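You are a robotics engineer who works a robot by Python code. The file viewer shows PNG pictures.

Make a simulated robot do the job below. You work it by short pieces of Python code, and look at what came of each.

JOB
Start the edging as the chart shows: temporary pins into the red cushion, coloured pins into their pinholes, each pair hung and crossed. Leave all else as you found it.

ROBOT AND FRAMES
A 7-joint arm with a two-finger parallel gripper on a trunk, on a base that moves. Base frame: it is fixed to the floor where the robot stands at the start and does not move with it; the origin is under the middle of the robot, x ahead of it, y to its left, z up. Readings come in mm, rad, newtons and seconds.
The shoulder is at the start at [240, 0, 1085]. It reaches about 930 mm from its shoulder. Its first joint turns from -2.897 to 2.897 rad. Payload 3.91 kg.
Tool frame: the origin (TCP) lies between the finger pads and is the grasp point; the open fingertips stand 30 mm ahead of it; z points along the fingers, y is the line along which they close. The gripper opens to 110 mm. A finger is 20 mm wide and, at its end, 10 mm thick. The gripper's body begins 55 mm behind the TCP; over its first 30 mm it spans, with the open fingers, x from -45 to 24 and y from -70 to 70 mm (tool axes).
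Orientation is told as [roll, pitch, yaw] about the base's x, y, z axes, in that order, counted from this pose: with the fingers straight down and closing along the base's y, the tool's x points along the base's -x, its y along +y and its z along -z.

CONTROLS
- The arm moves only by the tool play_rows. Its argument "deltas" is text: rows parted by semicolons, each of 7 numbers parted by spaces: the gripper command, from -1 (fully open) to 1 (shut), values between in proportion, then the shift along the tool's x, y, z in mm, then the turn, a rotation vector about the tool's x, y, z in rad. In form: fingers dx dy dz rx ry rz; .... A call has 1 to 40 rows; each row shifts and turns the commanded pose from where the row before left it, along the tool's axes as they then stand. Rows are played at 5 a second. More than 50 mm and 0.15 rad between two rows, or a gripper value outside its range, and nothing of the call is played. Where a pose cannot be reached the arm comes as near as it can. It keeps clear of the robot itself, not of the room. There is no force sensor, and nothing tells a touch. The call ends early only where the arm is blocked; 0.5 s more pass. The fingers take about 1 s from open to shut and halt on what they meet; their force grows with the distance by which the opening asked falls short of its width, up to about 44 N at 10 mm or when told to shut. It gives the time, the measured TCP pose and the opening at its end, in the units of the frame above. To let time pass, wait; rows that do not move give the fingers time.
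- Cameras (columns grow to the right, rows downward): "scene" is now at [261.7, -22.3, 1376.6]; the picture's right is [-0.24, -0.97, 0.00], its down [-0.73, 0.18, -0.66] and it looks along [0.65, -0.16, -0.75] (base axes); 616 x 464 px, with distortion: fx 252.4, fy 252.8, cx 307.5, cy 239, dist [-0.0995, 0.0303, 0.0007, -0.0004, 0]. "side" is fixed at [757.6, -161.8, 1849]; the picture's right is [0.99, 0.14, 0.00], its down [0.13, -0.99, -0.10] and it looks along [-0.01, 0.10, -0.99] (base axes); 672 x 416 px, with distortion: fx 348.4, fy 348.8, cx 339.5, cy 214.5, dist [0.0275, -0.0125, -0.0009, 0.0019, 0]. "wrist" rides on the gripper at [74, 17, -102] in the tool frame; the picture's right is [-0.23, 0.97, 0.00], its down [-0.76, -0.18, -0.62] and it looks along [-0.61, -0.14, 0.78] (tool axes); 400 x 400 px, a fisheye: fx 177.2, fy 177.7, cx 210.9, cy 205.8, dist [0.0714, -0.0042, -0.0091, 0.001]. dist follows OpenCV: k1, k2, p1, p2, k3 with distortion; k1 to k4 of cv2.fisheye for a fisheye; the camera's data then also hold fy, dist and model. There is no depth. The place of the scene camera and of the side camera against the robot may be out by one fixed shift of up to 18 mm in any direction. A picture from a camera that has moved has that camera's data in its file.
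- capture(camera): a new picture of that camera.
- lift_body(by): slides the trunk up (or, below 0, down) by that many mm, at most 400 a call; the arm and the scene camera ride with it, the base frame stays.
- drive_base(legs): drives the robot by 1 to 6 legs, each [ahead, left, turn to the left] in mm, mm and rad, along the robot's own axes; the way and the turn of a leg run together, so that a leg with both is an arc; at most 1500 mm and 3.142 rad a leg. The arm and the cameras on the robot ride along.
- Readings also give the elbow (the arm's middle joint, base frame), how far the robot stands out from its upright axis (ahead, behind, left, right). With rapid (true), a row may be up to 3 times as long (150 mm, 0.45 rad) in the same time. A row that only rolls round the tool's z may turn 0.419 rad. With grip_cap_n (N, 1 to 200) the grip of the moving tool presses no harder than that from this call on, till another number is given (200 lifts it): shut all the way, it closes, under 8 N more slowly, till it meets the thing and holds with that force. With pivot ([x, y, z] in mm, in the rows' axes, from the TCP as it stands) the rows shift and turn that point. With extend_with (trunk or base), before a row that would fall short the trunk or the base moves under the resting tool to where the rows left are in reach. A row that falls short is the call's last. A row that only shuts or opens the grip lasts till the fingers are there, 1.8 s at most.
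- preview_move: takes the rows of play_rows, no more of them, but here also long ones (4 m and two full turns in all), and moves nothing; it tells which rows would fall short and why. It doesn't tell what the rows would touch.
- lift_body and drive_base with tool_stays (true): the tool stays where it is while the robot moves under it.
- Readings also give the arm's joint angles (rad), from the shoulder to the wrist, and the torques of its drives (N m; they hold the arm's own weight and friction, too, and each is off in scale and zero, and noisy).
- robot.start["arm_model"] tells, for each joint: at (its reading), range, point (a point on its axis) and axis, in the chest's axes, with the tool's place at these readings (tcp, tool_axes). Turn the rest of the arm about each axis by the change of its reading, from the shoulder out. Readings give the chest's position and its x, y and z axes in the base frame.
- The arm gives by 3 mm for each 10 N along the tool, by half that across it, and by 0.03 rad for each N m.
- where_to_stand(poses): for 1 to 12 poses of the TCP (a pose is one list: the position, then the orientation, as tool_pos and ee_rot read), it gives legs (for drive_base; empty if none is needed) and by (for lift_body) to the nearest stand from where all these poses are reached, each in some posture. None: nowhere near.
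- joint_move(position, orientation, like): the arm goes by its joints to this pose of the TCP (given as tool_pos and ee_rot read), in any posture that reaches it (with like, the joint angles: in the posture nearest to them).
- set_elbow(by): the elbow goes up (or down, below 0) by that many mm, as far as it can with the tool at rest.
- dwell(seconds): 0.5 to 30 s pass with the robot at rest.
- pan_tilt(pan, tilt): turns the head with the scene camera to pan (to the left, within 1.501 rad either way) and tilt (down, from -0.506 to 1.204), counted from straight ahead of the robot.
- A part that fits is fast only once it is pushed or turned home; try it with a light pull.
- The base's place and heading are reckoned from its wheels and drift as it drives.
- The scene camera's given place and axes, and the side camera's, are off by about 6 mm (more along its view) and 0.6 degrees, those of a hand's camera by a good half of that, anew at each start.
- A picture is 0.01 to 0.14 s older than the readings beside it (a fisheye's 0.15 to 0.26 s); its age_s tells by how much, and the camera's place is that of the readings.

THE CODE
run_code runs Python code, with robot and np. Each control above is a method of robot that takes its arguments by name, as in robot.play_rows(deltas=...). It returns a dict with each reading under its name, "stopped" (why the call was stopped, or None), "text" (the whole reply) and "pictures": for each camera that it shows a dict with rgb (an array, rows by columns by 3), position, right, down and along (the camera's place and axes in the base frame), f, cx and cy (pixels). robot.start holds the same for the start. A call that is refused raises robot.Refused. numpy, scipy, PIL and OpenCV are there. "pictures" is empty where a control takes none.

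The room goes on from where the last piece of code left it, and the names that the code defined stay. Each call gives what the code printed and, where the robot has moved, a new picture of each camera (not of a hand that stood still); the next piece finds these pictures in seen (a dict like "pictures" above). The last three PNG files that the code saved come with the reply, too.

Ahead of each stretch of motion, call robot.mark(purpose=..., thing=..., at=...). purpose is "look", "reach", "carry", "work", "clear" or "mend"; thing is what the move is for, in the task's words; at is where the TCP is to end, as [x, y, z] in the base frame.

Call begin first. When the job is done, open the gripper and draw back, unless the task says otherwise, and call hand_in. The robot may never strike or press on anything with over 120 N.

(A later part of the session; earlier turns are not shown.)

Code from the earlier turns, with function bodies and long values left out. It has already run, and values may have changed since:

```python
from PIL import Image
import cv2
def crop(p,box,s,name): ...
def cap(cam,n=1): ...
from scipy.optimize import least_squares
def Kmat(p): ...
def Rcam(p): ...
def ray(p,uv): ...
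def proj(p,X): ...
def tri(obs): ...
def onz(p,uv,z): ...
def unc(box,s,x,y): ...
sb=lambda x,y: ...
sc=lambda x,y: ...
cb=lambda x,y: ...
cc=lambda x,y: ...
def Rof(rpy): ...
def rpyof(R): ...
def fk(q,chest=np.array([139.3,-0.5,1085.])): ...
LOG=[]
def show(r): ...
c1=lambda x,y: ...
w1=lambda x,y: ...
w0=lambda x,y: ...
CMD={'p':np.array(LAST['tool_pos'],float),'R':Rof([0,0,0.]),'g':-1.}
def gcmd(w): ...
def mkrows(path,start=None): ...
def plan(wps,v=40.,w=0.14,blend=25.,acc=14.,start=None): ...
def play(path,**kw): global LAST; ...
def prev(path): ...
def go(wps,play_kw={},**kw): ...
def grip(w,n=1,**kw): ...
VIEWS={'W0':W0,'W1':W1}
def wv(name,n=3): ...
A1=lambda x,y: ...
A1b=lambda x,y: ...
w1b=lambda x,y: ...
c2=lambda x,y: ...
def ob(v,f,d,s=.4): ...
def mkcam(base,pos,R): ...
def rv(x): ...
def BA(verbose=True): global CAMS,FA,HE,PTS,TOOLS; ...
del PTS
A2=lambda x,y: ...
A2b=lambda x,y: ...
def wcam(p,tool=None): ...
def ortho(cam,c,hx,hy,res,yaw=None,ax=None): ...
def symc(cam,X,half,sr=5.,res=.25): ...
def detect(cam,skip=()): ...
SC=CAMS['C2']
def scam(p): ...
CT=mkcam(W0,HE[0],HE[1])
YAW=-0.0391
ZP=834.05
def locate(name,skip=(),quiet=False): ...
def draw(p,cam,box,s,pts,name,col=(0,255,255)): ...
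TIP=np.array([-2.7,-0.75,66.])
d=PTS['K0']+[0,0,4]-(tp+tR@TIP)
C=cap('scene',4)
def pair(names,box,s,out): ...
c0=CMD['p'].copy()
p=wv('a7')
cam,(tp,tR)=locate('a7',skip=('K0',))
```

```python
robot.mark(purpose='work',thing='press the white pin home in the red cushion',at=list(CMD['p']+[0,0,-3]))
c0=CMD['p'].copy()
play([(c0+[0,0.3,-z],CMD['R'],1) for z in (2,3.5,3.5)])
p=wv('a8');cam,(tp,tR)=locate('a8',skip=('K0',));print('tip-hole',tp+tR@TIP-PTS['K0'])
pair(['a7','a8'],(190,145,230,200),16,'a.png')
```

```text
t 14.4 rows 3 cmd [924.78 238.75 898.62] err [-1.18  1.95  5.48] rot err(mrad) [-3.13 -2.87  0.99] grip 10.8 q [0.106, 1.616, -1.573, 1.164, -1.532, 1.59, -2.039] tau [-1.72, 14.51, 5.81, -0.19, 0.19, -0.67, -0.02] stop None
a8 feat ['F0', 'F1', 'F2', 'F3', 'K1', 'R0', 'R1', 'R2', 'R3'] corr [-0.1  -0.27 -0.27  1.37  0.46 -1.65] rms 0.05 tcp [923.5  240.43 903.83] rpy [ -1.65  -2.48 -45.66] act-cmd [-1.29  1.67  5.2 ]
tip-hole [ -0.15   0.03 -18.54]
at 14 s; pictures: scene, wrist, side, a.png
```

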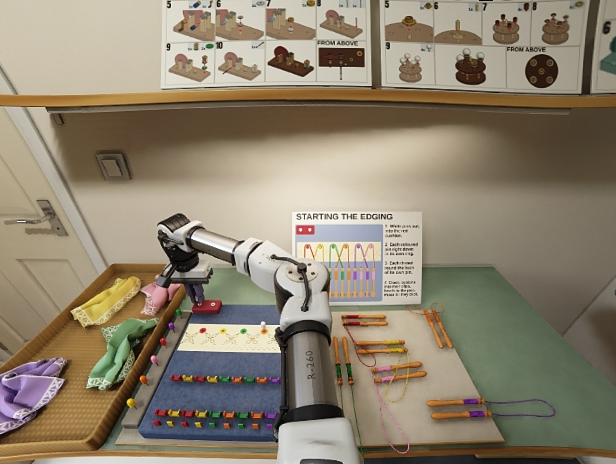

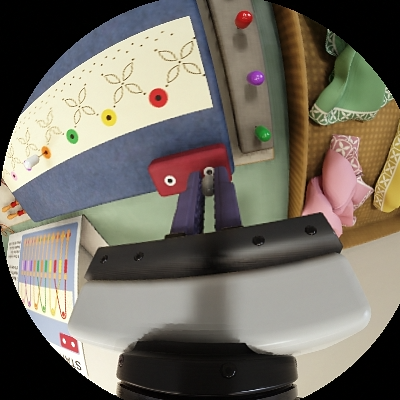

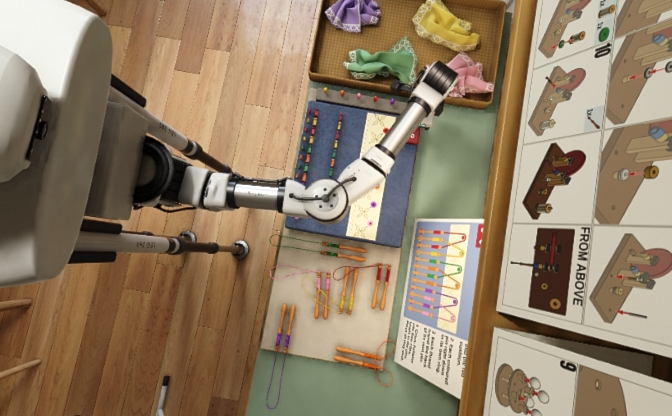

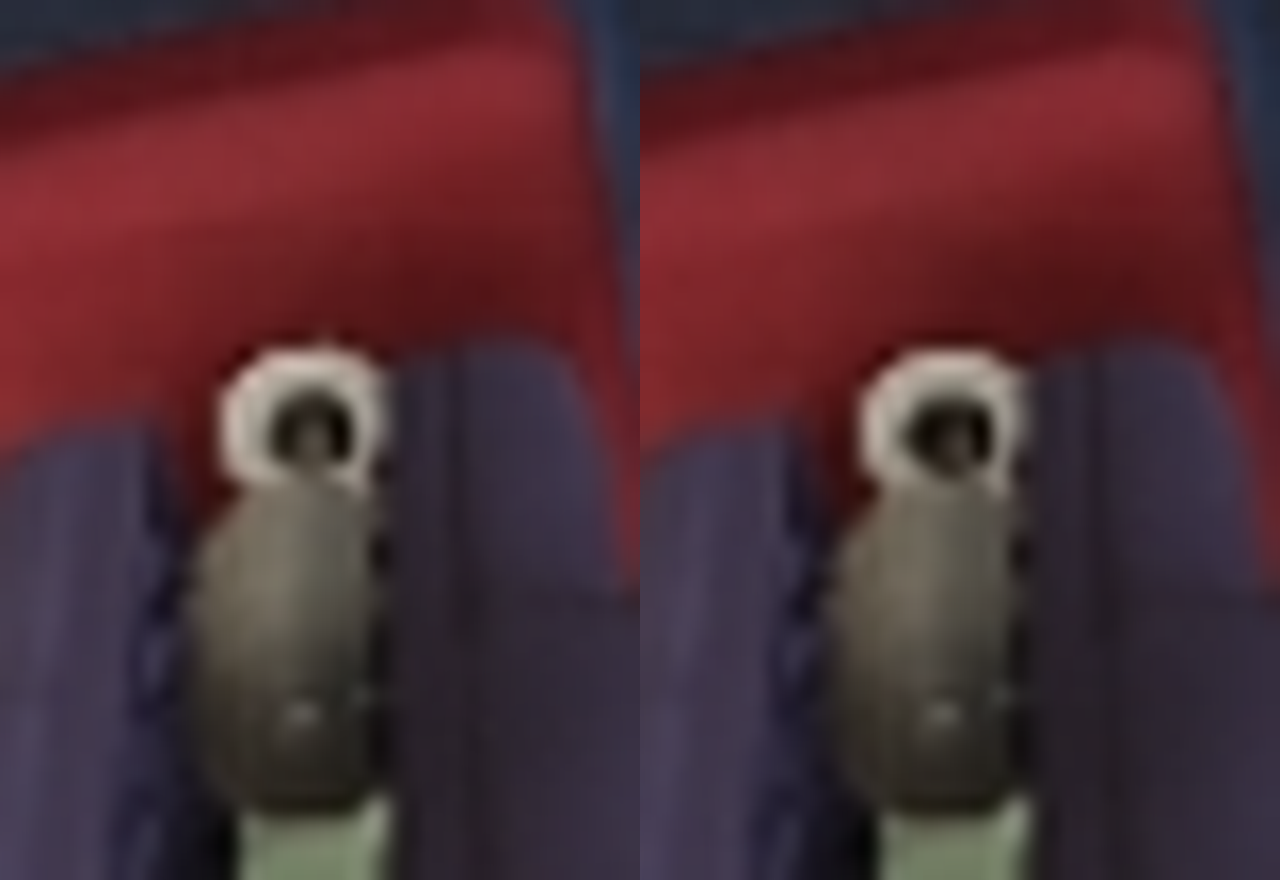

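```python
RY=Rof([0,0,-0.045])
robot.mark(purpose='clear',thing='white temporary pin in the red cushion',at=list(CMD['p']+[0,0,36]))
c0=CMD['p'].copy()
play([(c0+[0,0,2],RY,gcmd(24)),(c0+[0,0,3],RY,gcmd(24)),(c0+[0,0,4],RY,gcmd(24))])
tgt=np.array([*PTS['R3'][:2],882.3])-[0,1.7,1.1]
robot.mark(purpose='reach',thing='white temporary pin in the orange ring',at=list(tgt))
go([(c0+[0,0,46],None,24,22),(tgt+[0,0,42],None,24),(tgt,None,24,18)],blend=20)
p=wv('b1');cam,(tp,tR)=locate('b1',skip=('R3','K0'));print('ring in tool',tR.T@(PTS['R3']-tp))
crop(p,(160,140,270,240),8,'a.png')
C=cap('scene',4);crop(C,(170,270,300,350),8,'c.png')
```

```text
t 15.3 rows 3 cmd [924.78 238.75 902.62] err [-2.58  2.25  0.78] rot err(mrad) [-3.13 -2.87  0.99] grip 23.5 q [0.106, 1.618, -1.573, 1.166, -1.531, 1.59, -2.037] tau [0.51, 19.5, 8.85, -0.27, 0.03, -0.02, -0.02] stop None
t 18.1 rows 12 cmd [842.68  42.91 881.2 ] err [-2.58  1.69  0.8 ] rot err(mrad) [ 0.09  2.   -2.  ] grip 23.5 q [0.714, 1.585, -1.571, 1.826, -1.555, 1.569, -1.988] tau [0.35, 14.54, 9.69, -0.18, -0.09, -0.05, 0.03] stop None
b1 feat ['F1', 'F2', 'F3', 'F4', 'F5', 'R0', 'R1', 'R2', 'R4', 'R5'] corr [ 2.65  0.48  1.51 -1.    0.05  1.55] rms 0.05 tcp [842.75  45.08 883.51] rpy [ -1.     2.   -45.45] act-cmd [0.07 2.16 2.31]
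ring in tool [-0.05 -0.42 49.69]
at 18 s; pictures: scene, wrist, side, a.png, c.png
```

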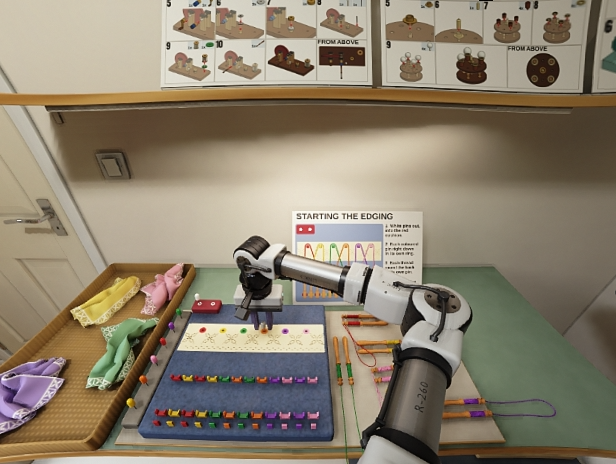

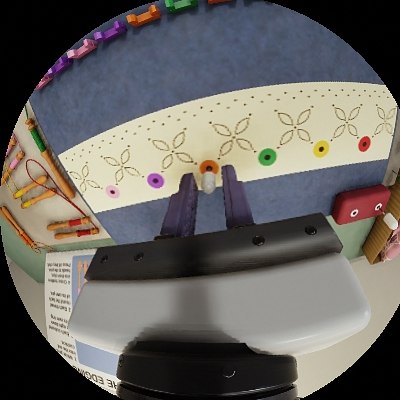

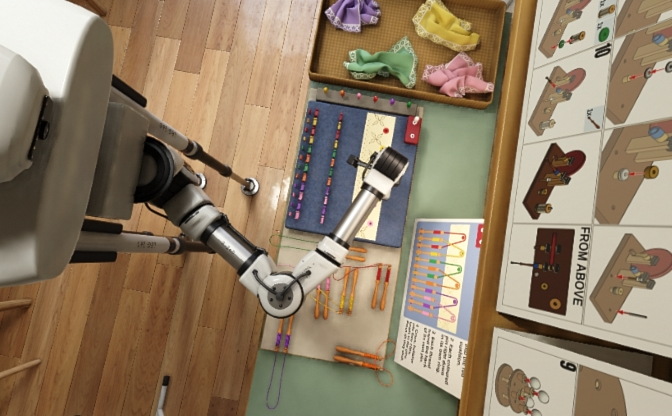

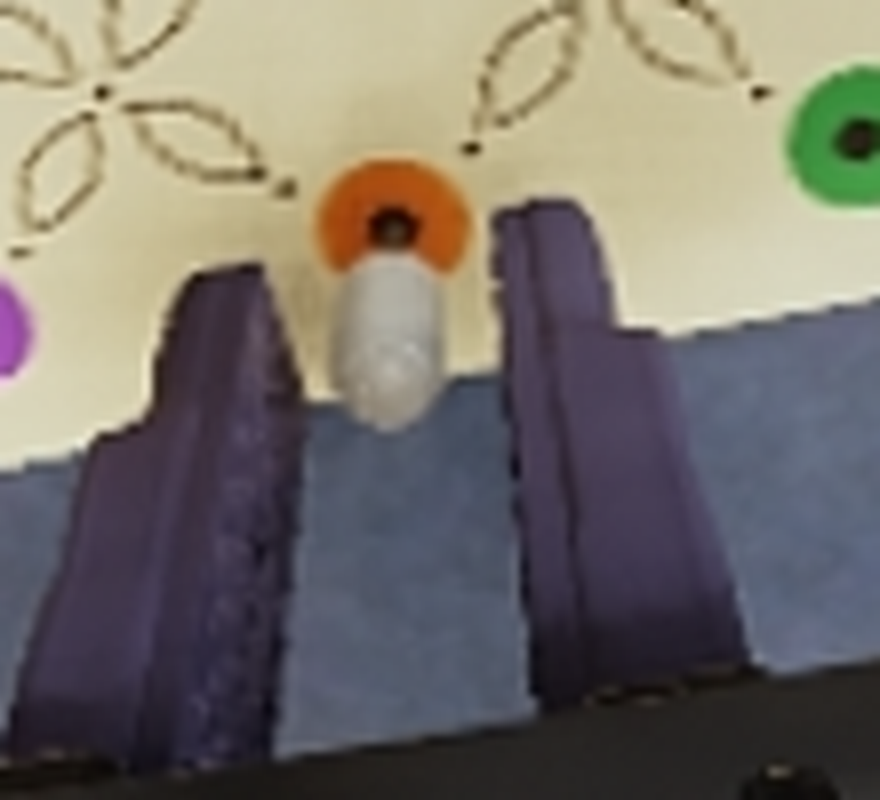

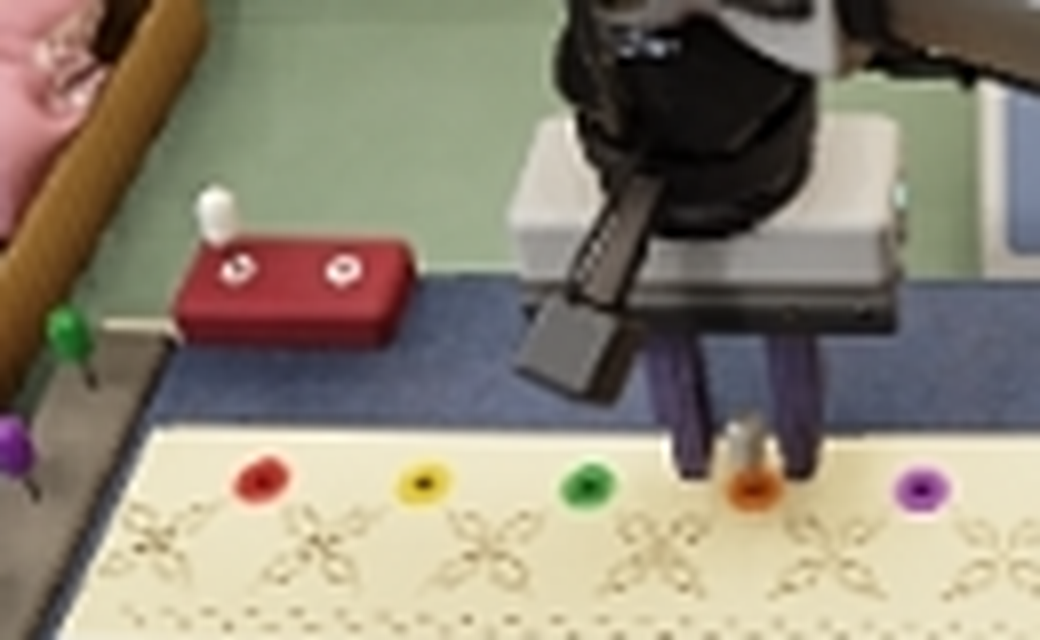

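```python
DEPTH=17.9
def settle(path,n=1): return path+[path[-1]]*n
grip(0,1,grip_cap_n=25)
p=wv('b2');cam,(tp,tR)=locate('b2',skip=('R3','K0'));TIP=tR.T@(PTS['R3']-[0,0,DEPTH]-tp);print('TIP',TIP)
g0=CMD['p'].copy()
tgt=PTS['K1']+[0,0,5]-RY@TIP-np.array([-1.3,1.6,0.6])
robot.mark(purpose='carry',thing='white temporary pin to the red cushion',at=list(tgt-[0,0,23]))
play(settle(plan([(g0+[0,0,58],None,None,22),(tgt+[0,0,16],None,None),(tgt,None,None,12)],blend=20)))
p=wv('b3');cam,(tp,tR)=locate('b3',skip=('K0','K1'));print('tip-hole',tp+tR@TIP-PTS['K1'])
draw(p,cam,(190,140,230,195),16,[tp+tR@TIP,PTS['K1']],'a.png');
```

```text
t 19.7 rows 1 cmd [842.68  42.91 881.2 ] err [-2.58  1.19  0.9 ] rot err(mrad) [ 0.09  2.   -2.  ] grip 11.0 q [0.716, 1.585, -1.571, 1.826, -1.555, 1.569, -1.988] tau [0.1, 14.66, 9.73, -0.31, -0.03, -0.01, -0.02] stop None
b2 feat ['F1', 'F2', 'F3', 'F4', 'F5', 'R0', 'R1', 'R2', 'R4', 'R5'] corr [ 1.92  1.    0.04 -1.05 -0.03  1.7 ] rms 0.05 tcp [842.02  45.1  882.14] rpy [ -1.04   1.92 -45.3 ] act-cmd [-0.66  2.19  0.94]
TIP [-0.8  -0.39 66.23]
t 22.2 rows 12 cmd [925.28 198.22 927.09] err [-0.68  1.28 -0.49] rot err(mrad) [ 0.18  3.99 -2.  ] grip 11.0 q [0.209, 1.651, -1.552, 1.25, -1.497, 1.618, -2.056] tau [0.45, 18.86, 9.08, -0.46, -0.1, -0.1, 0.02] stop None
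b3 feat ['F0', 'F1', 'F2', 'F3', 'F4', 'F5', 'R0', 'R1', 'R2', 'R3', 'R4', 'R5'] corr [-0.09  1.82  2.29 -1.58  0.74  2.12] rms 0.04 tcp [924.51 201.32 928.89] rpy [ -1.61   4.66 -44.88] act-cmd [-0.77  3.1   1.8 ]
tip-hole [0.22 1.41 6.2 ]
at 22 s; pictures: scene, wrist, side, a.png
```

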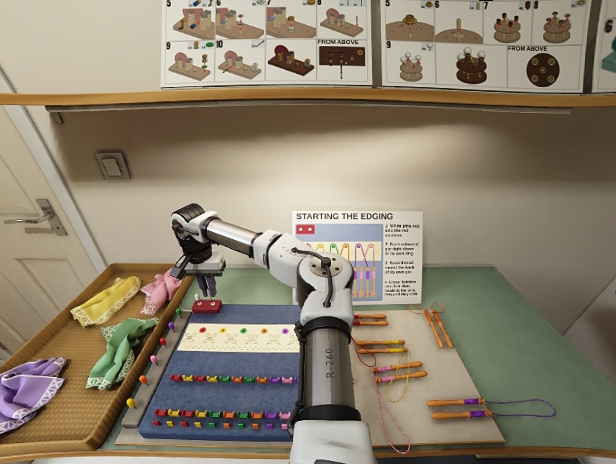

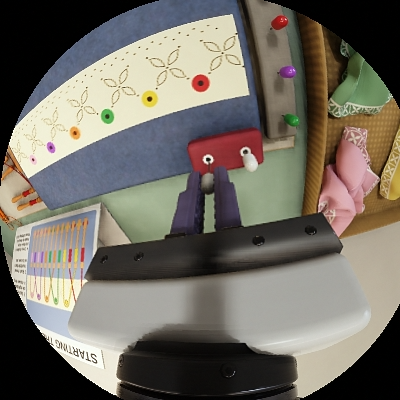

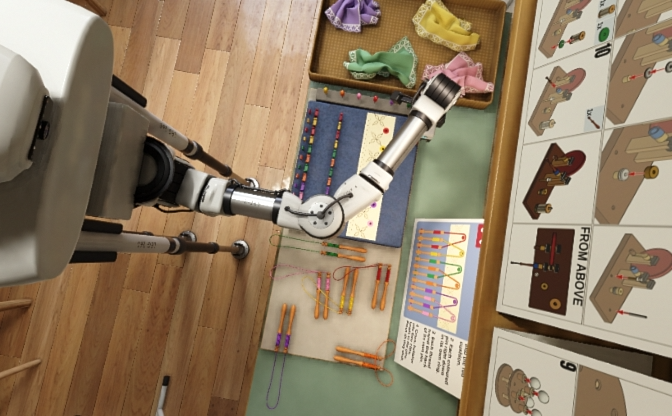

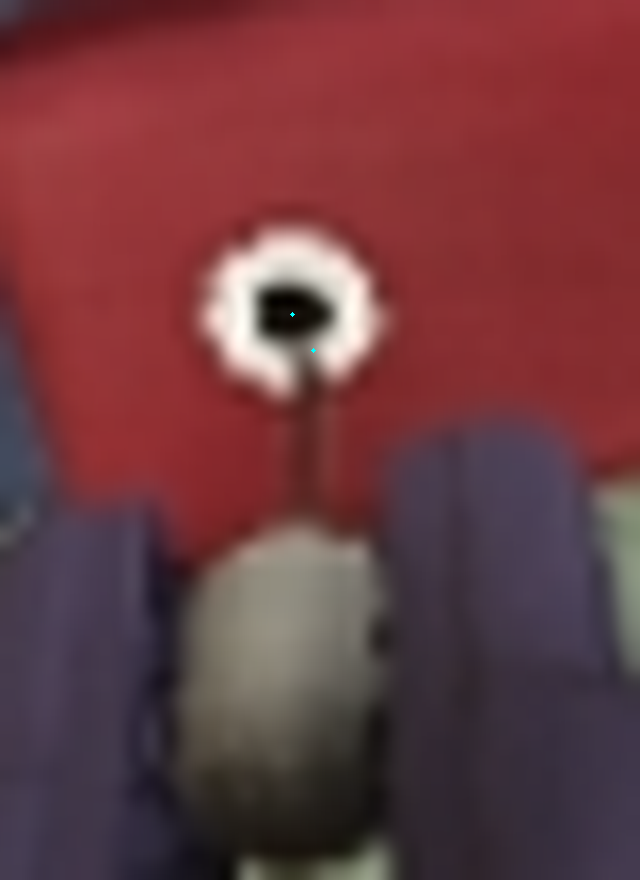

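```python
def insert(hole,name,skip,e,press=4.,gain=.9):
    c0=CMD['p'].copy();lat=np.r_[-e[:2]*gain,0];zb=e[2]-(VIEWS[name]['fit'][0][2]-c0[2]-.9)+DEPTH
    zs=[min(1.,e[2]/3),e[2]-2,e[2]+2,e[2]+8,zb-3,zb+1.5,zb+press,zb+press]
    play([(c0+lat-[0,0,z],CMD['R'],1) for z in zs])
    p=wv(name+'i');cam,(tp,tR)=locate(name+'i',skip=skip);print('tip-hole',tp+tR@TIP-PTS[hole])
    pair([name,name+'i'],(190,145,230,200),14,'a.png')
robot.mark(purpose='work',thing='press the white pin home in the red cushion',at=list(CMD['p']+[0,0,-24]))
insert('K1','b3',('K0','K1'),tp+tR@TIP-PTS['K1'])
```

```text
t 24.1 rows 8 cmd [925.08 196.95 899.9 ] err [-0.78  1.75  4.2 ] rot err(mrad) [ 3.09  1.86 -2.  ] grip 11.0 q [0.218, 1.621, -1.573, 1.264, -1.52, 1.583, -2.051] tau [1.52, 14.9, 5.31, -0.46, -0.2, 0.4, 0.03] stop None
b3i feat ['F0', 'F1', 'F2', 'F3', 'F4', 'R0', 'R1', 'R2', 'R3', 'R4'] corr [-0.19  0.93 -0.4   0.67  0.03  0.97] rms 0.04 tcp [924.11 199.63 903.7 ] rpy [  3.67   2.06 -46.03] act-cmd [-0.97  2.68  3.81]
tip-hole [  0.01   0.06 -18.99]
at 24 s; pictures: scene, wrist, side, a.png
```

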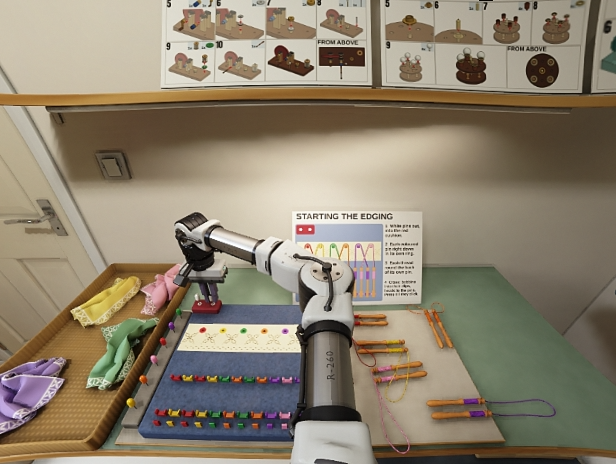

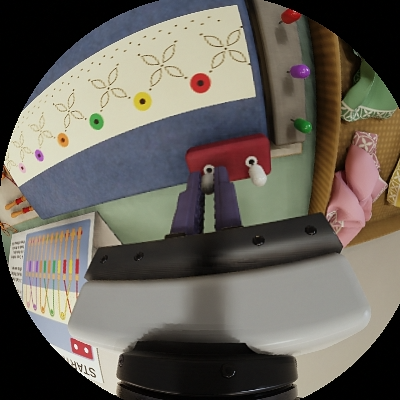

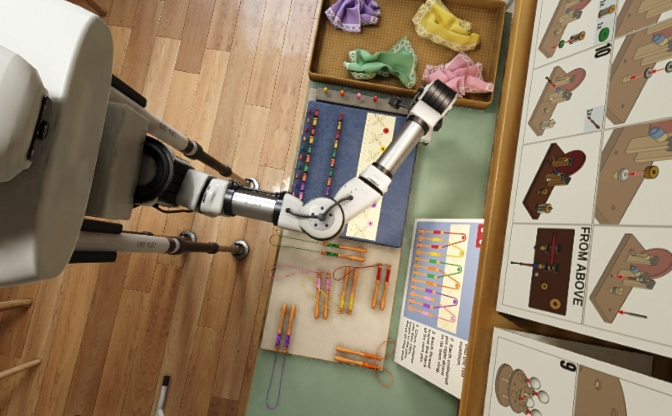

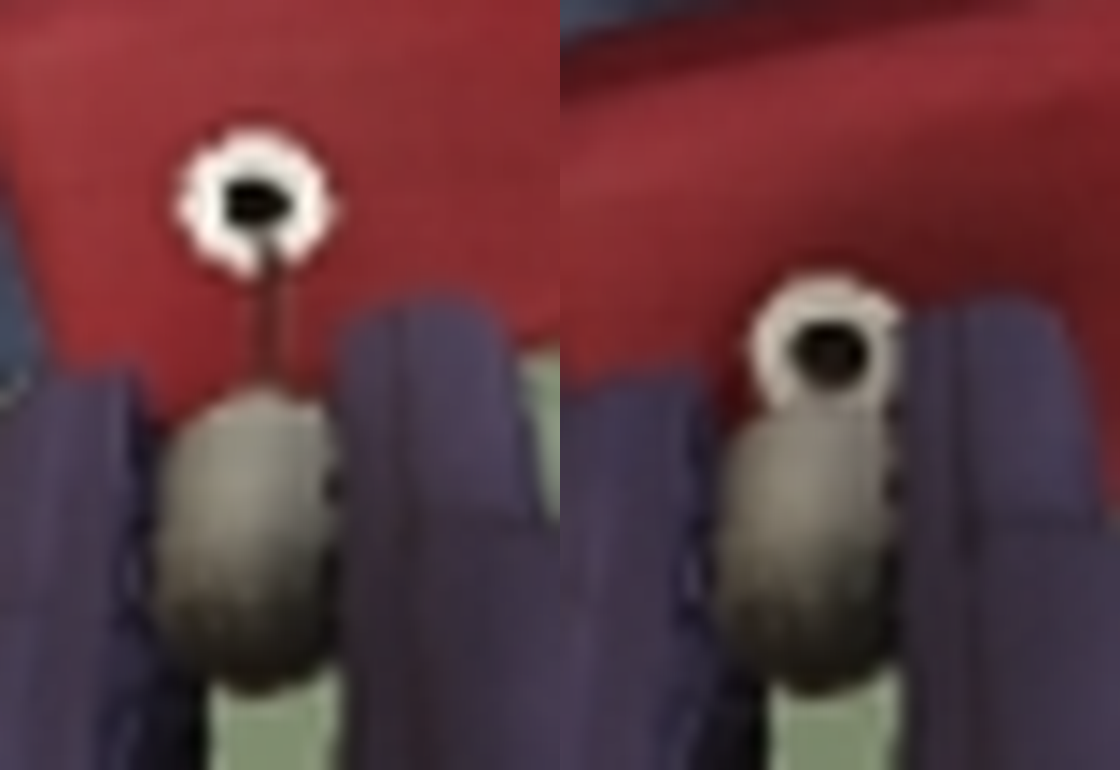

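```python
EX=np.array([np.cos(YAW),np.sin(YAW),0]);EY=np.array([-np.sin(YAW),np.cos(YAW),0]);EZ=np.array([0,0,1.])
ORG=np.mean([PTS['R%d'%i] for i in range(6)],0);ORG[2]=ZP
def pw(a,b,c=0.): return ORG+a*EX+b*EY+c*EZ      # pillow frame -> base
def wp(X): X=np.array(X)-ORG; return np.array([X@EX,X@EY,X@EZ]).T
for k in PTS: 
    if k[0] in 'HBKRS' or k[0]=='P': print(k,wp(PTS[k]),end='; ')
def grid(im,X,step=10):
    im=im.copy();Q=wp(X.reshape(-1,3)).reshape(X.shape)
    a=Q[:,0,0];b=Q[0,:,1]
    for v in np.arange(np.ceil(a.min()/step)*step,a.max(),step):
        i=int(np.abs(a-v).argmin());cv2.line(im,(0,i),(8,i),(0,255,255),1);cv2.putText(im,'%d'%v,(9,i+4),0,.38,(0,255,255),1)
    for v in np.arange(np.ceil(b.min()/step)*step,b.max(),step):
        j=int(np.abs(b-v).argmin());cv2.line(im,(j,0),(j,8),(0,255,255),1);cv2.putText(im,'%d'%v,(j-10,20),0,.38,(0,255,255),1)
    return im
ims=[grid(*ortho(c,pw(-60,240,11),150,45,.33),step=20) for c in (CAMS['W1'],CAMS['a4'],VIEWS['b3']['cam'],SC,CAMS['S0'])]
Image.fromarray(np.hstack(ims)).save('a.png')
```

```text
B1 [-145.49  226.63  -16.67]; B2 [-96.74 225.85 -15.98]; B3 [-46.42 225.87 -16.16]; B4 [  3.32 225.72 -15.76]; B5 [ 54.28 227.06 -17.1 ]; H0 [-197.11  226.56   11.09]; H1 [-146.89  226.66   10.87]; H2 [-97.18 226.23  11.08]; H3 [-46.98 226.8   10.23]; H4 [  2.61 225.71  11.86]; H5 [ 53.1  226.59  10.79]; K0 [ 76.07 169.93  22.33]; K1 [ 75.93 129.87  22.42]; PC0 [-63.12 186.11   0.26]; PC1 [ 21.59 186.46  -0.17]; PC2 [ -62.54 -186.66   -1.3 ]; PC3 [  22.45 -186.01   -0.87]; R0 [ -0.   140.     0.25]; R1 [ 0.   84.02  0.03]; R2 [ 0.03 27.98 -0.03]; R3 [ -0.04 -28.    -0.23]; R4 [ -0.04 -84.04  -0.05]; R5 [   0.05 -139.96   -0.15]; S0 [-232.34  154.4     9.83]; S1 [-231.97  127.26    9.12]; S11 [-231.84 -153.3     6.92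]; S3 [-232.05   71.45    8.85]; S5 [-232.05   14.93    8.2 ]; S7 [-232.13  -40.94    8.  ]; S9 [-232.14  -97.38    7.68];
at 24 s; pictures: a.png
```

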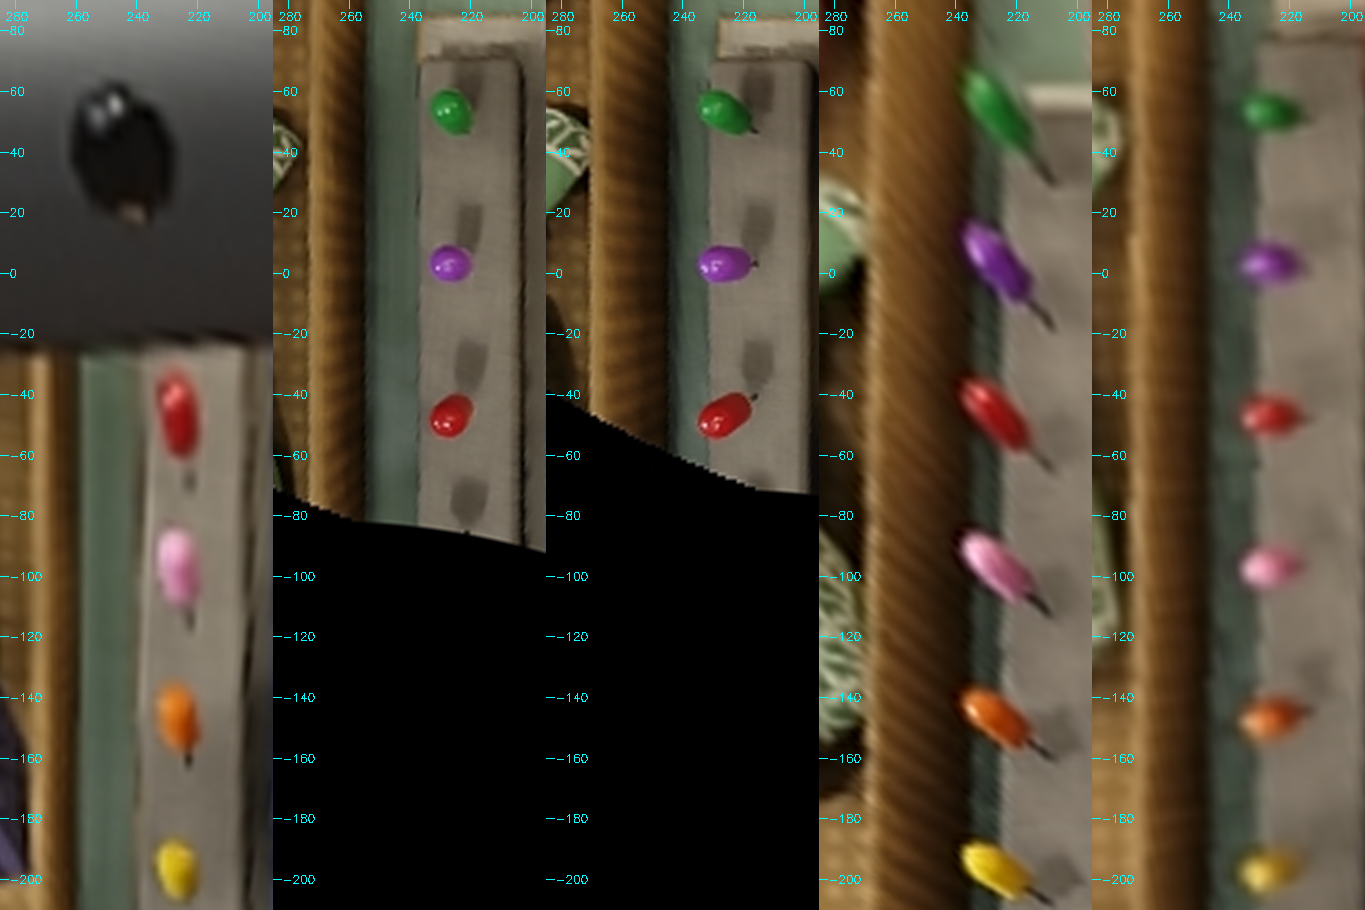

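```python
HP={'yellow':(-197,'R1'),'orange':(-147,'R3'),'pink':(-97,'R5'),'red':(-47,'R0'),'purple':(3,'R4'),'green':(53,'R2')}
OFF=np.array([-0.6,2.2,0.9]); USED={'K0','K1'}
def release(thing,w=24):
    c0=CMD['p'].copy();robot.mark(purpose='clear',thing=thing,at=list(c0+[0,0,36]))
    return [(c0+[0,0,z],CMD['R'].copy(),gcmd(w)) for z in (2,3,4)]
def after(path): return {'p':path[-1][0],'R':path[-1][1],'g':path[-1][2]}
def reachpin(col,thing):
    c0=CMD['p'].copy();play(release(thing))
    tgt=pw(HP[col][0],226.4,30.7)-OFF
    robot.mark(purpose='reach',thing=col+' pin in the holder',at=list(tgt+OFF))
    top=c0[2]+46
    play(settle(plan([([*c0[:2],top],None,24,22),([*tgt[:2],max(tgt[2]+42,top-22)],None,24),(tgt,None,24,18)],blend=20)))
    n=col+'1';p=wv(n);cam,(tp,tR)=locate(n,skip=USED);H=pw(HP[col][0],226.4,11)
    print('head in tool',tR.T@(H-tp))
    draw(p,cam,(170,145,250,225),10,[H,H-[0,0,27.3]],'a.png')
reachpin('pink','white temporary pin in the red cushion')
```

```text
t 25.0 rows 3 cmd [925.08 196.95 903.9 ] err [-0.18  0.05 -0.8 ] rot err(mrad) [ 1.09  1.95 -2.  ] grip 23.6 q [0.22, 1.621, -1.574, 1.264, -1.52, 1.585, -2.054] tau [0.36, 19.04, 9.04, -0.81, -0.04, 0.07, -0.06] stop None
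t 27.9 rows 13 cmd [756.34 300.41 863.85] err [-1.84  0.79  0.75] rot err(mrad) [ 1.09  1.95 -2.  ] grip 23.6 q [0.113, 1.588, -1.618, 1.677, -1.559, 1.524, -1.536] tau [-0.65, 15.37, 9.66, -0.37, -0.13, -0.12, 0.02] stop None
no features
pink1 feat [] corr [0. 0. 0. 0. 0. 0.] rms None tcp [754.5 301.2 864.6] rpy [  1.   2. -47.] act-cmd [-1.84  0.79  0.75]
head in tool [-1.21  1.44 19.55]
at 28 s; pictures: scene, wrist, side, a.png
```

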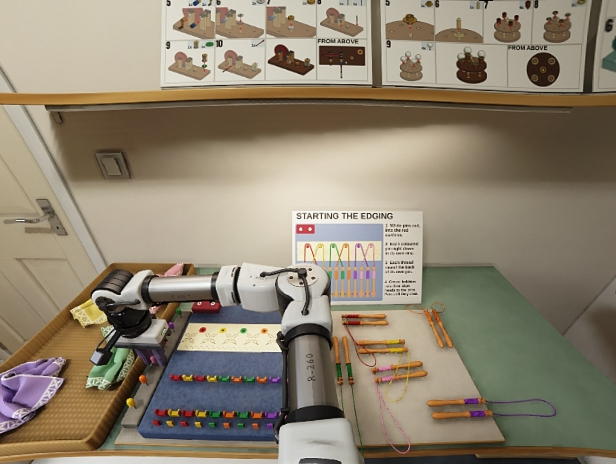

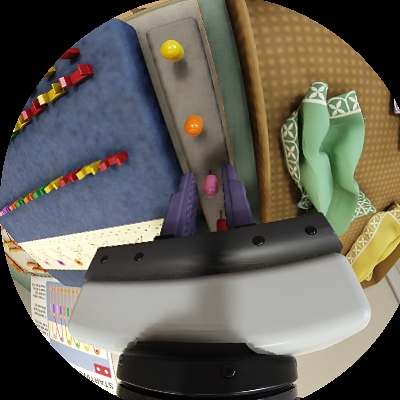

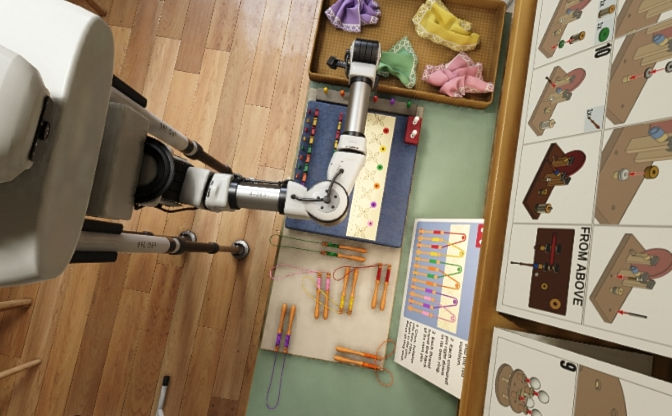

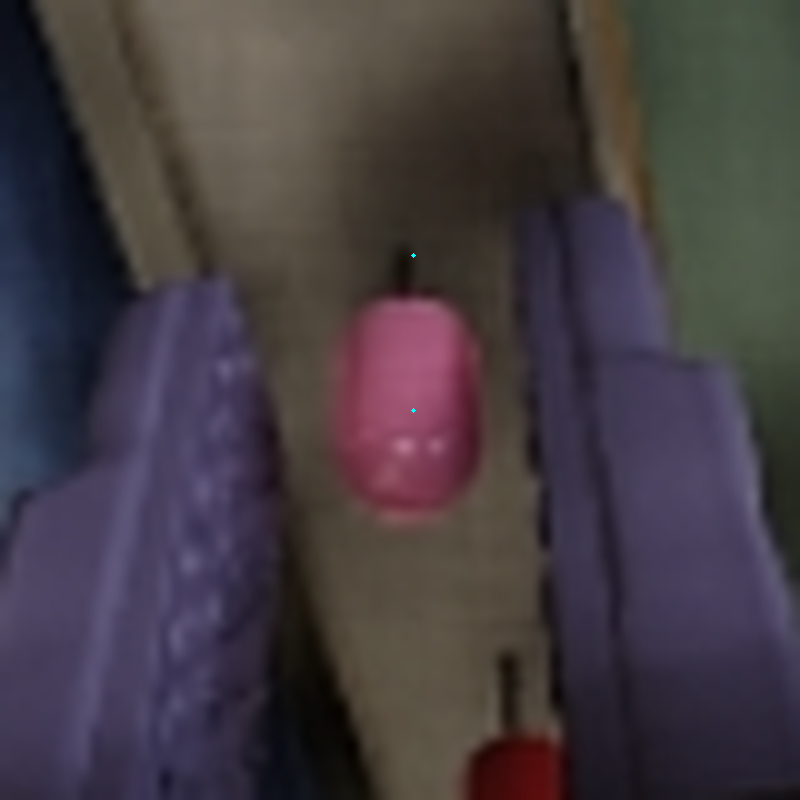

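```python
def attool(uv,z):
    o,d=ray(CT,uv);return o+d*(z-o[2])/d[2]
print('white1',attool(A2(678,663),48.3-27.3),'white2',attool(unc((160,140),8,388,340),49.69-27.3))
f=lambda x,y:unc((170,145),10,x,y)
print('pink',attool(f(408,408),19.55),attool(f(403,250),46.85))
def carrypin(col,hx,hy,hz):
    global TIP
    c0=CMD['p'].copy();ring=HP[col][1]
    sh=CMD['R']@np.array([0,hy+.3,0])
    play([(c0+sh,CMD['R'],CMD['g']),(c0+sh,CMD['R'],1.)],grip_cap_n=25)
    TIP=np.array([hx,-.45,hz+45.3]);g0=CMD['p'].copy()
    tgt=PTS[ring]+[0,0,5]-RY@TIP-OFF
    robot.mark(purpose='carry',thing=col+' pin to its ring',at=list(tgt+OFF-[0,0,23]))
    play(settle(plan([(g0+[0,0,66],None,None,22),(tgt+[0,0,24],None,None),(tgt,None,None,12)],blend=20)))
    n=col+'2';p=wv(n);cam,(tp,tR)=locate(n,skip=USED|{ring});e=tp+tR@TIP-PTS[ring];print('tip-hole',e)
    draw(p,cam,(190,140,230,195),16,[tp+tR@TIP,PTS[ring]],'a.png');return e
E=carrypin('pink',-1.2,.9,19.55)
```

```text
white1 [-1.64 -0.12 21.  ] white2 [ 0.82 -0.45 22.39]
pink [-0.95  1.08 19.55] [-0.53  0.6  46.85]
t 29.3 rows 2 cmd [756.4  301.61 863.85] err [-1.4   0.39  0.85] rot err(mrad) [ 1.09  1.95 -2.  ] grip 10.9 q [0.11, 1.588, -1.618, 1.674, -1.559, 1.524, -1.536] tau [0.13, 15.74, 9.83, -0.33, -0.04, -0.04, 0.0] stop None
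t 33.1 rows 18 cmd [837.82 -68.96 902.85] err [-1.72  1.16  0.95] rot err(mrad) [-0.96  1.04 -1.  ] grip 10.9 q [0.969, 1.595, -1.52, 1.874, -1.531, 1.614, -2.19] tau [0.51, 14.15, 9.55, -0.28, -0.09, -0.08, 0.04] stop None
pink2 feat ['F2', 'F3', 'F4', 'F5', 'R1', 'R2', 'R3', 'R4'] corr [ 2.63  1.09  1.22  0.49 -0.02  1.02] rms 0.04 tcp [838.73 -66.71 905.02] rpy [ -0.51   1.   -44.98] act-cmd [0.91 2.25 2.18]
tip-hole [1.45 0.02 6.28]
at 33 s; pictures: scene, wrist, side, a.png
```

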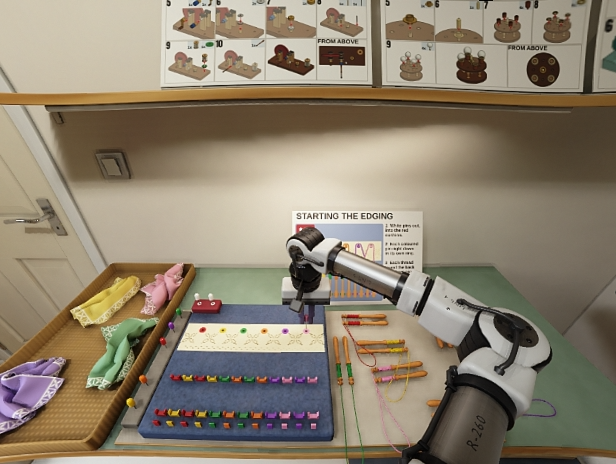

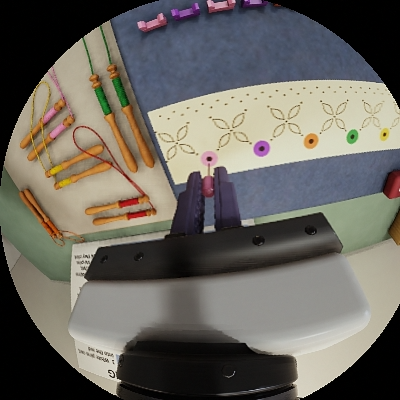

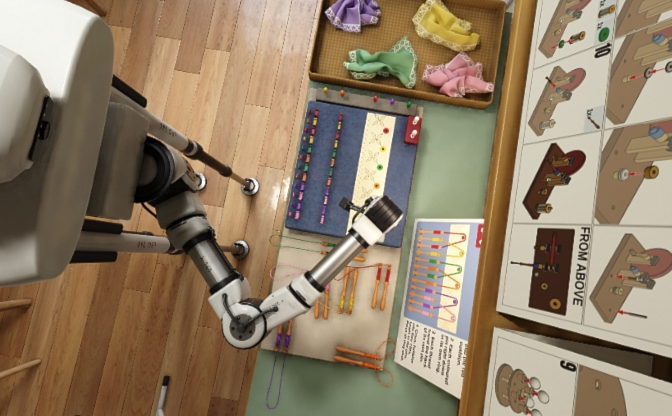

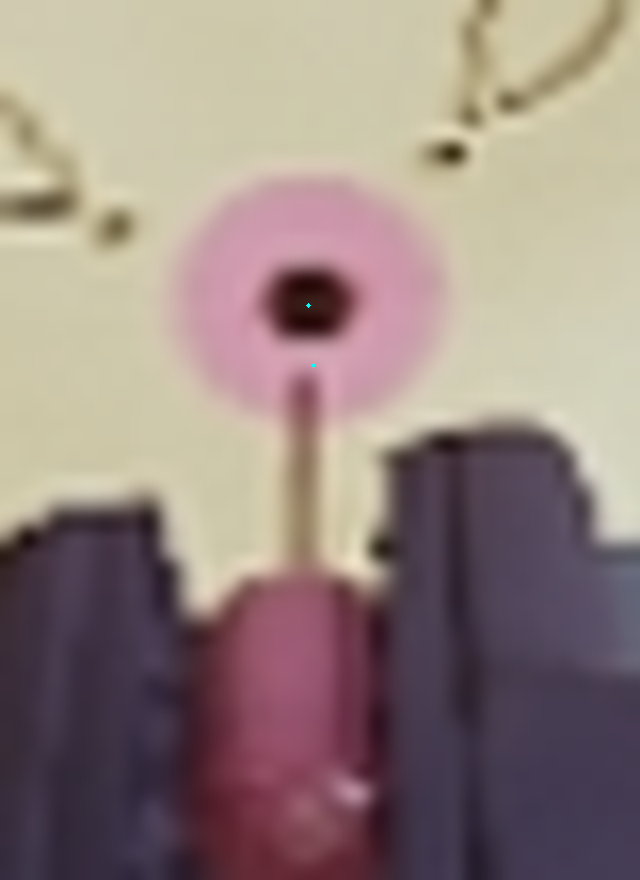

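```python
def finish(col,tipxy=None,holexy=None,press=5.):
    global TIP
    n=col+'2';cam,(tp,tR)=VIEWS[n]['cam'],VIEWS[n]['fit'];ring=HP[col][1];f=lambda xy:unc((190,140),16,*xy)
    if tipxy is not None:
        t=attool(f(tipxy),TIP[2]-.5);TIP=np.array([(TIP[0]+t[0])/2,t[1],TIP[2]]);print('TIP',TIP,t)
    H=PTS[ring] if holexy is None else onz(cam,f(holexy),PTS[ring][2])
    e=tp+tR@TIP-H;print('e',e);USED.add(ring)
    robot.mark(purpose='work',thing='press the '+col+' pin right down in its ring',at=list(CMD['p']+OFF-[0,0,24]))
    insert(ring,n,USED,e,press)
finish('pink',(304,370),(308,302))
```

```text
TIP [-1.21 -1.04 64.85] [-1.22 -1.04 64.35]
e [ 1.65 -0.66  6.28]
t 34.8 rows 8 cmd [836.33 -68.37 874.95] err [-0.73  2.17  4.95] rot err(mrad) [-0.96  1.04 -1.  ] grip 10.9 q [0.969, 1.566, -1.564, 1.878, -1.573, 1.581, -2.189] tau [-0.4, 11.55, 6.12, -1.12, -0.49, -0.32, -0.05] stop None
pink2i feat ['F3', 'F4', 'F5', 'R2', 'R3', 'R4'] corr [ 1.64  0.03 -0.75 -1.01 -0.13  0.2 ] rms 0.05 tcp [837.24 -66.17 879.15] rpy [ -2.01   0.83 -45.8 ] act-cmd [0.91 2.2  4.2 ]
tip-hole [ -0.06  -0.12 -19.6 ]
at 35 s; pictures: scene, wrist, side, a.png
```

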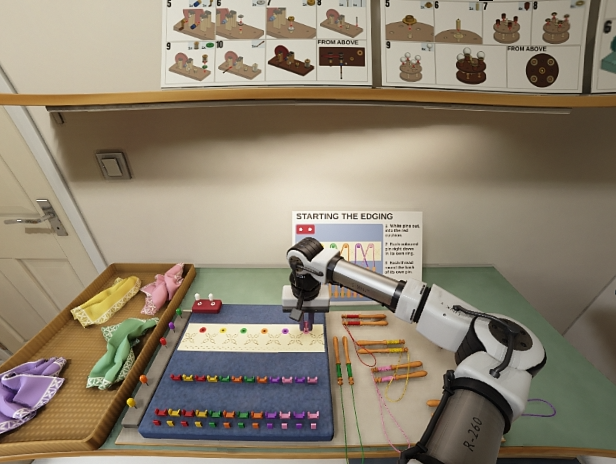

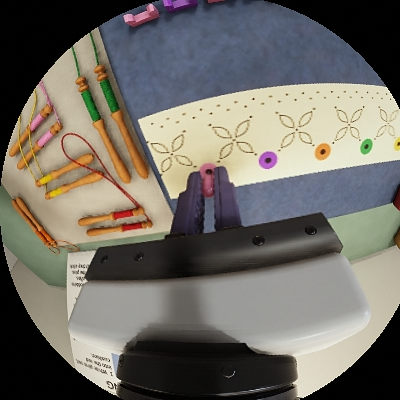

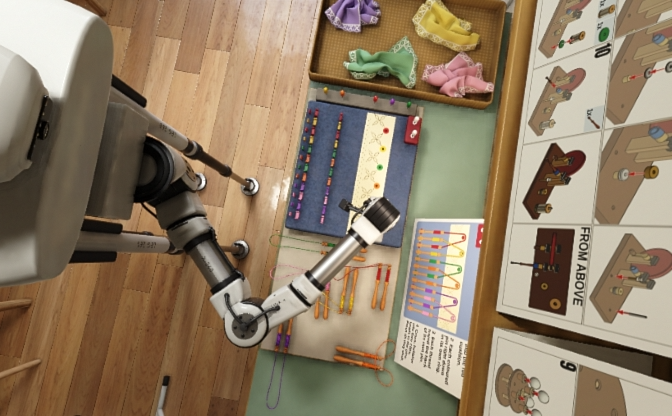

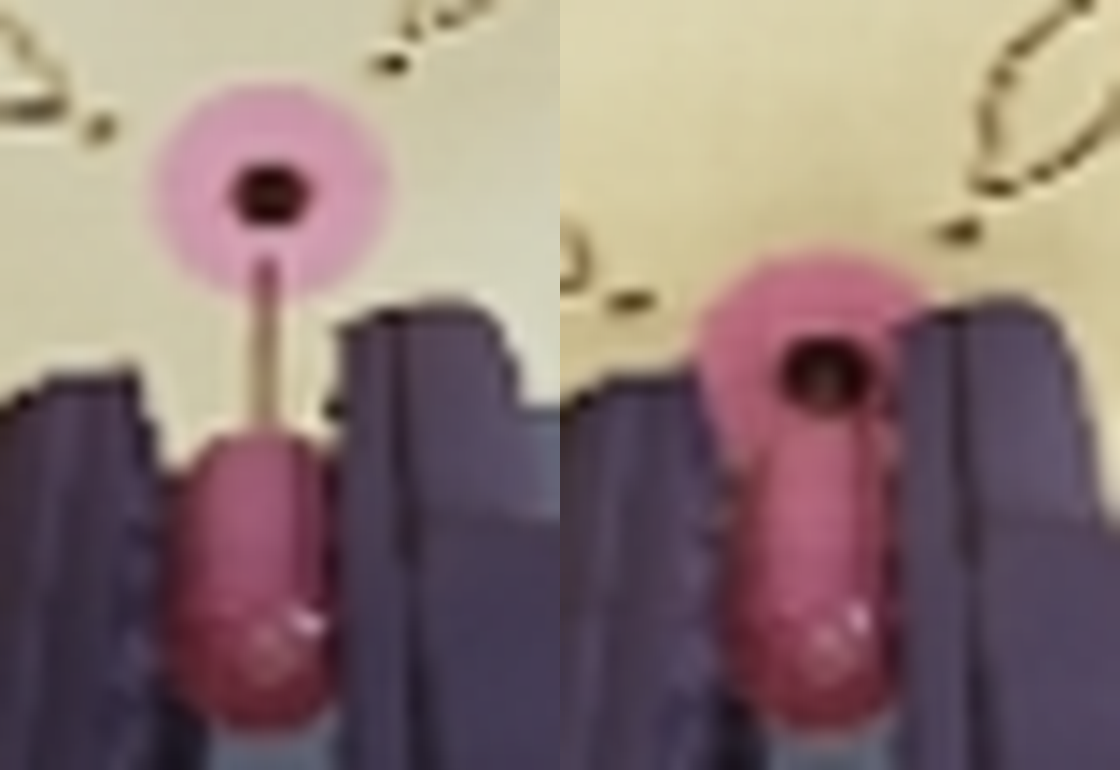

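```python
OFF=np.array([-0.3,1.6,0.9])
reachpin('purple','pink pin in its ring')
C=cap('scene',4);crop(C,(170,280,340,360),7,'c.png')
```

```text
t 35.7 rows 3 cmd [836.33 -68.37 878.95] err [-0.23 -0.13  0.45] rot err(mrad) [-0.96  1.04 -1.  ] grip 23.5 q [0.969, 1.567, -1.564, 1.876, -1.571, 1.581, -2.19] tau [-0.34, 14.49, 9.75, -0.45, 0.04, 0.02, -0.04] stop None
t 39.3 rows 17 cmd [855.96 297.1  863.85] err [-0.16 -0.3   1.95] rot err(mrad) [-0.96  1.04 -1.  ] grip 23.5 q [0.051, 1.564, -1.599, 1.323, -1.569, 1.545, -1.826] tau [0.63, 18.1, 9.24, -0.02, -0.05, -0.1, -0.01] stop None
purple1 feat ['F0', 'F1', 'F2', 'F3', 'F4', 'R0', 'R1', 'R2', 'R3', 'R4'] corr [-0.47  1.9  -0.23 -0.59  0.93  0.79] rms 0.05 tcp [855.33 298.7  865.57] rpy [ -1.63   1.9  -45.21] act-cmd [-0.64  1.6   1.72]
head in tool [-0.37  0.04 20.52]
at 39 s; pictures: scene, wrist, side, a.png, c.png
```

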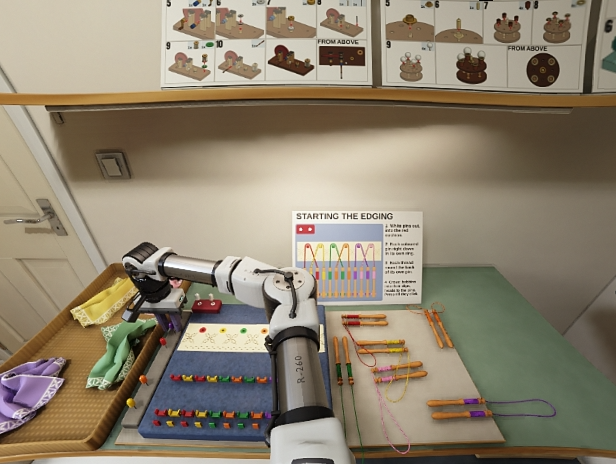

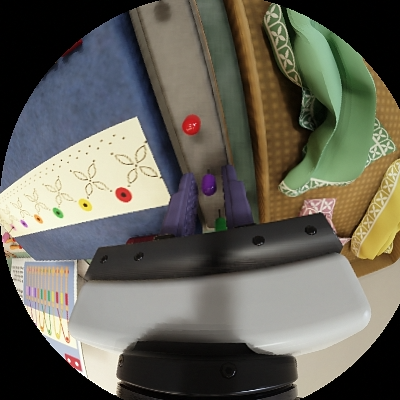

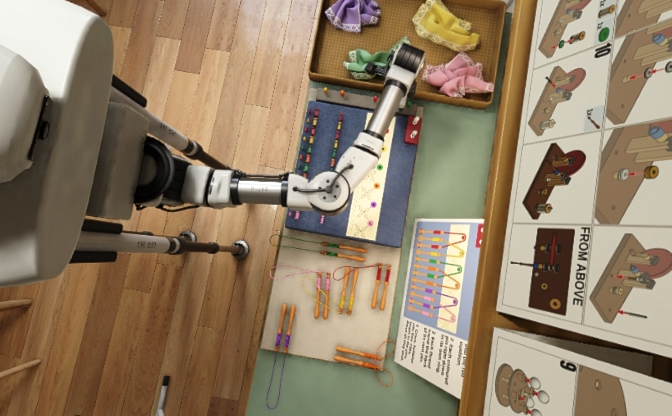

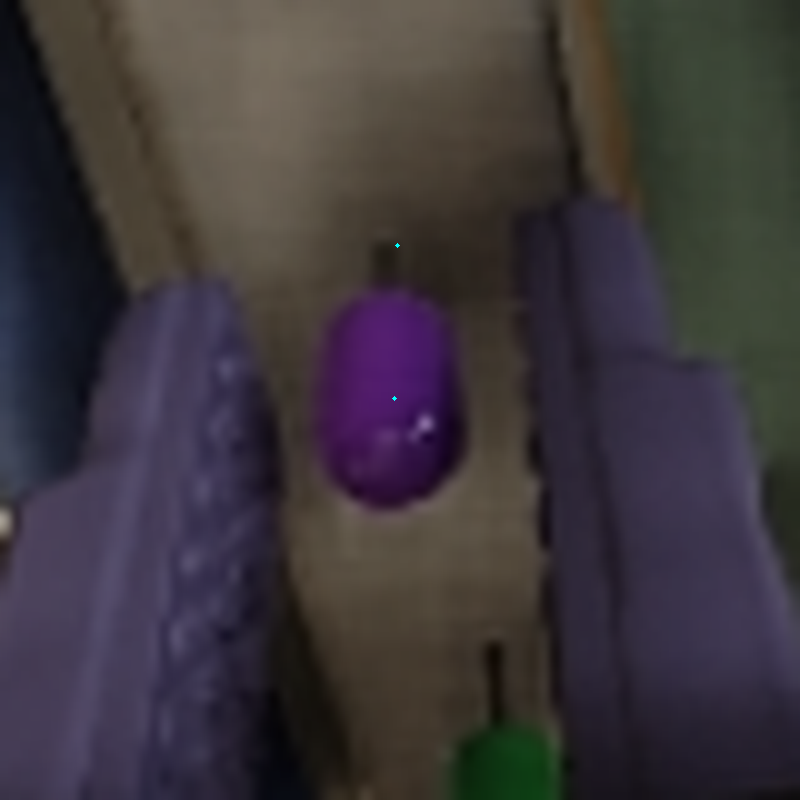

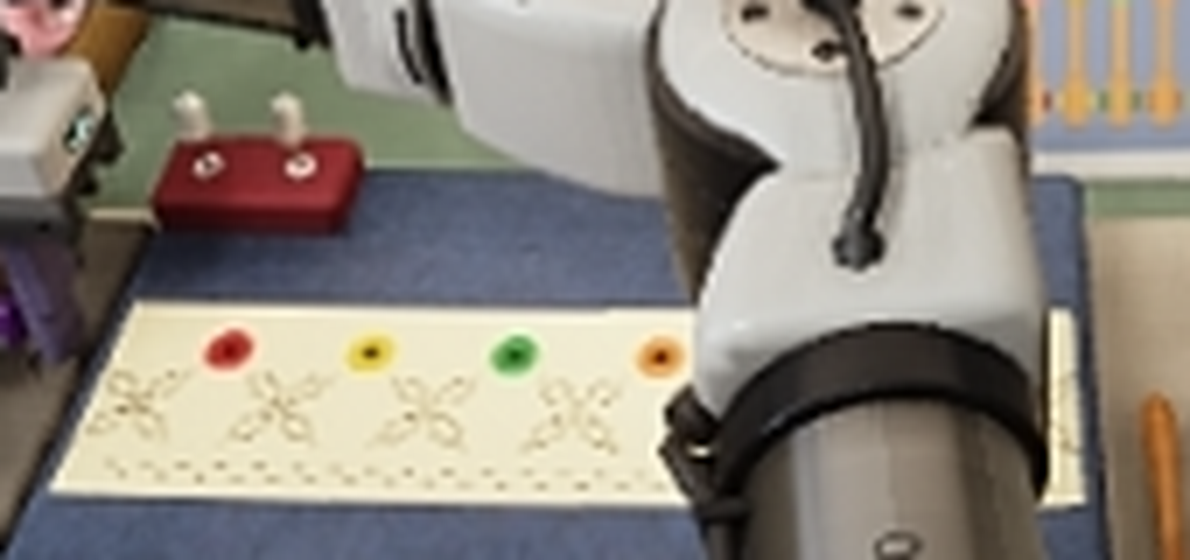

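```python
OFF=np.array([0.4,2.4,0.9])
E=carrypin('purple',-0.5,-.4,19.9)
```

```text
t 40.7 rows 2 cmd [855.96 297.   863.85] err [-0.16 -0.6   1.95] rot err(mrad) [-0.96  1.04 -1.  ] grip 10.5 q [0.052, 1.564, -1.599, 1.325, -1.569, 1.545, -1.826] tau [0.64, 18.34, 9.26, 0.0, -0.06, -0.07, 0.01] stop None
t 44.1 rows 16 cmd [839.61 -13.31 903.3 ] err [-0.81  2.11  1.6 ] rot err(mrad) [ 1.04  0.95 -1.  ] grip 10.5 q [0.846, 1.59, -1.515, 1.861, -1.536, 1.62, -2.084] tau [0.16, 14.39, 9.65, -0.46, -0.06, -0.07, 0.0] stop None
purple2 feat ['F1', 'F2', 'F3', 'F4', 'F5', 'R0', 'R1', 'R2', 'R3'] corr [ 1.62 -0.17 -0.39  0.14 -0.04  1.1 ] rms 0.04 tcp [840.42 -11.37 904.51] rpy [  1.15   0.97 -44.9 ] act-cmd [0.81 1.94 1.21]
tip-hole [ 0.35 -0.38  5.31]
at 44 s; pictures: scene, wrist, side, a.png
```

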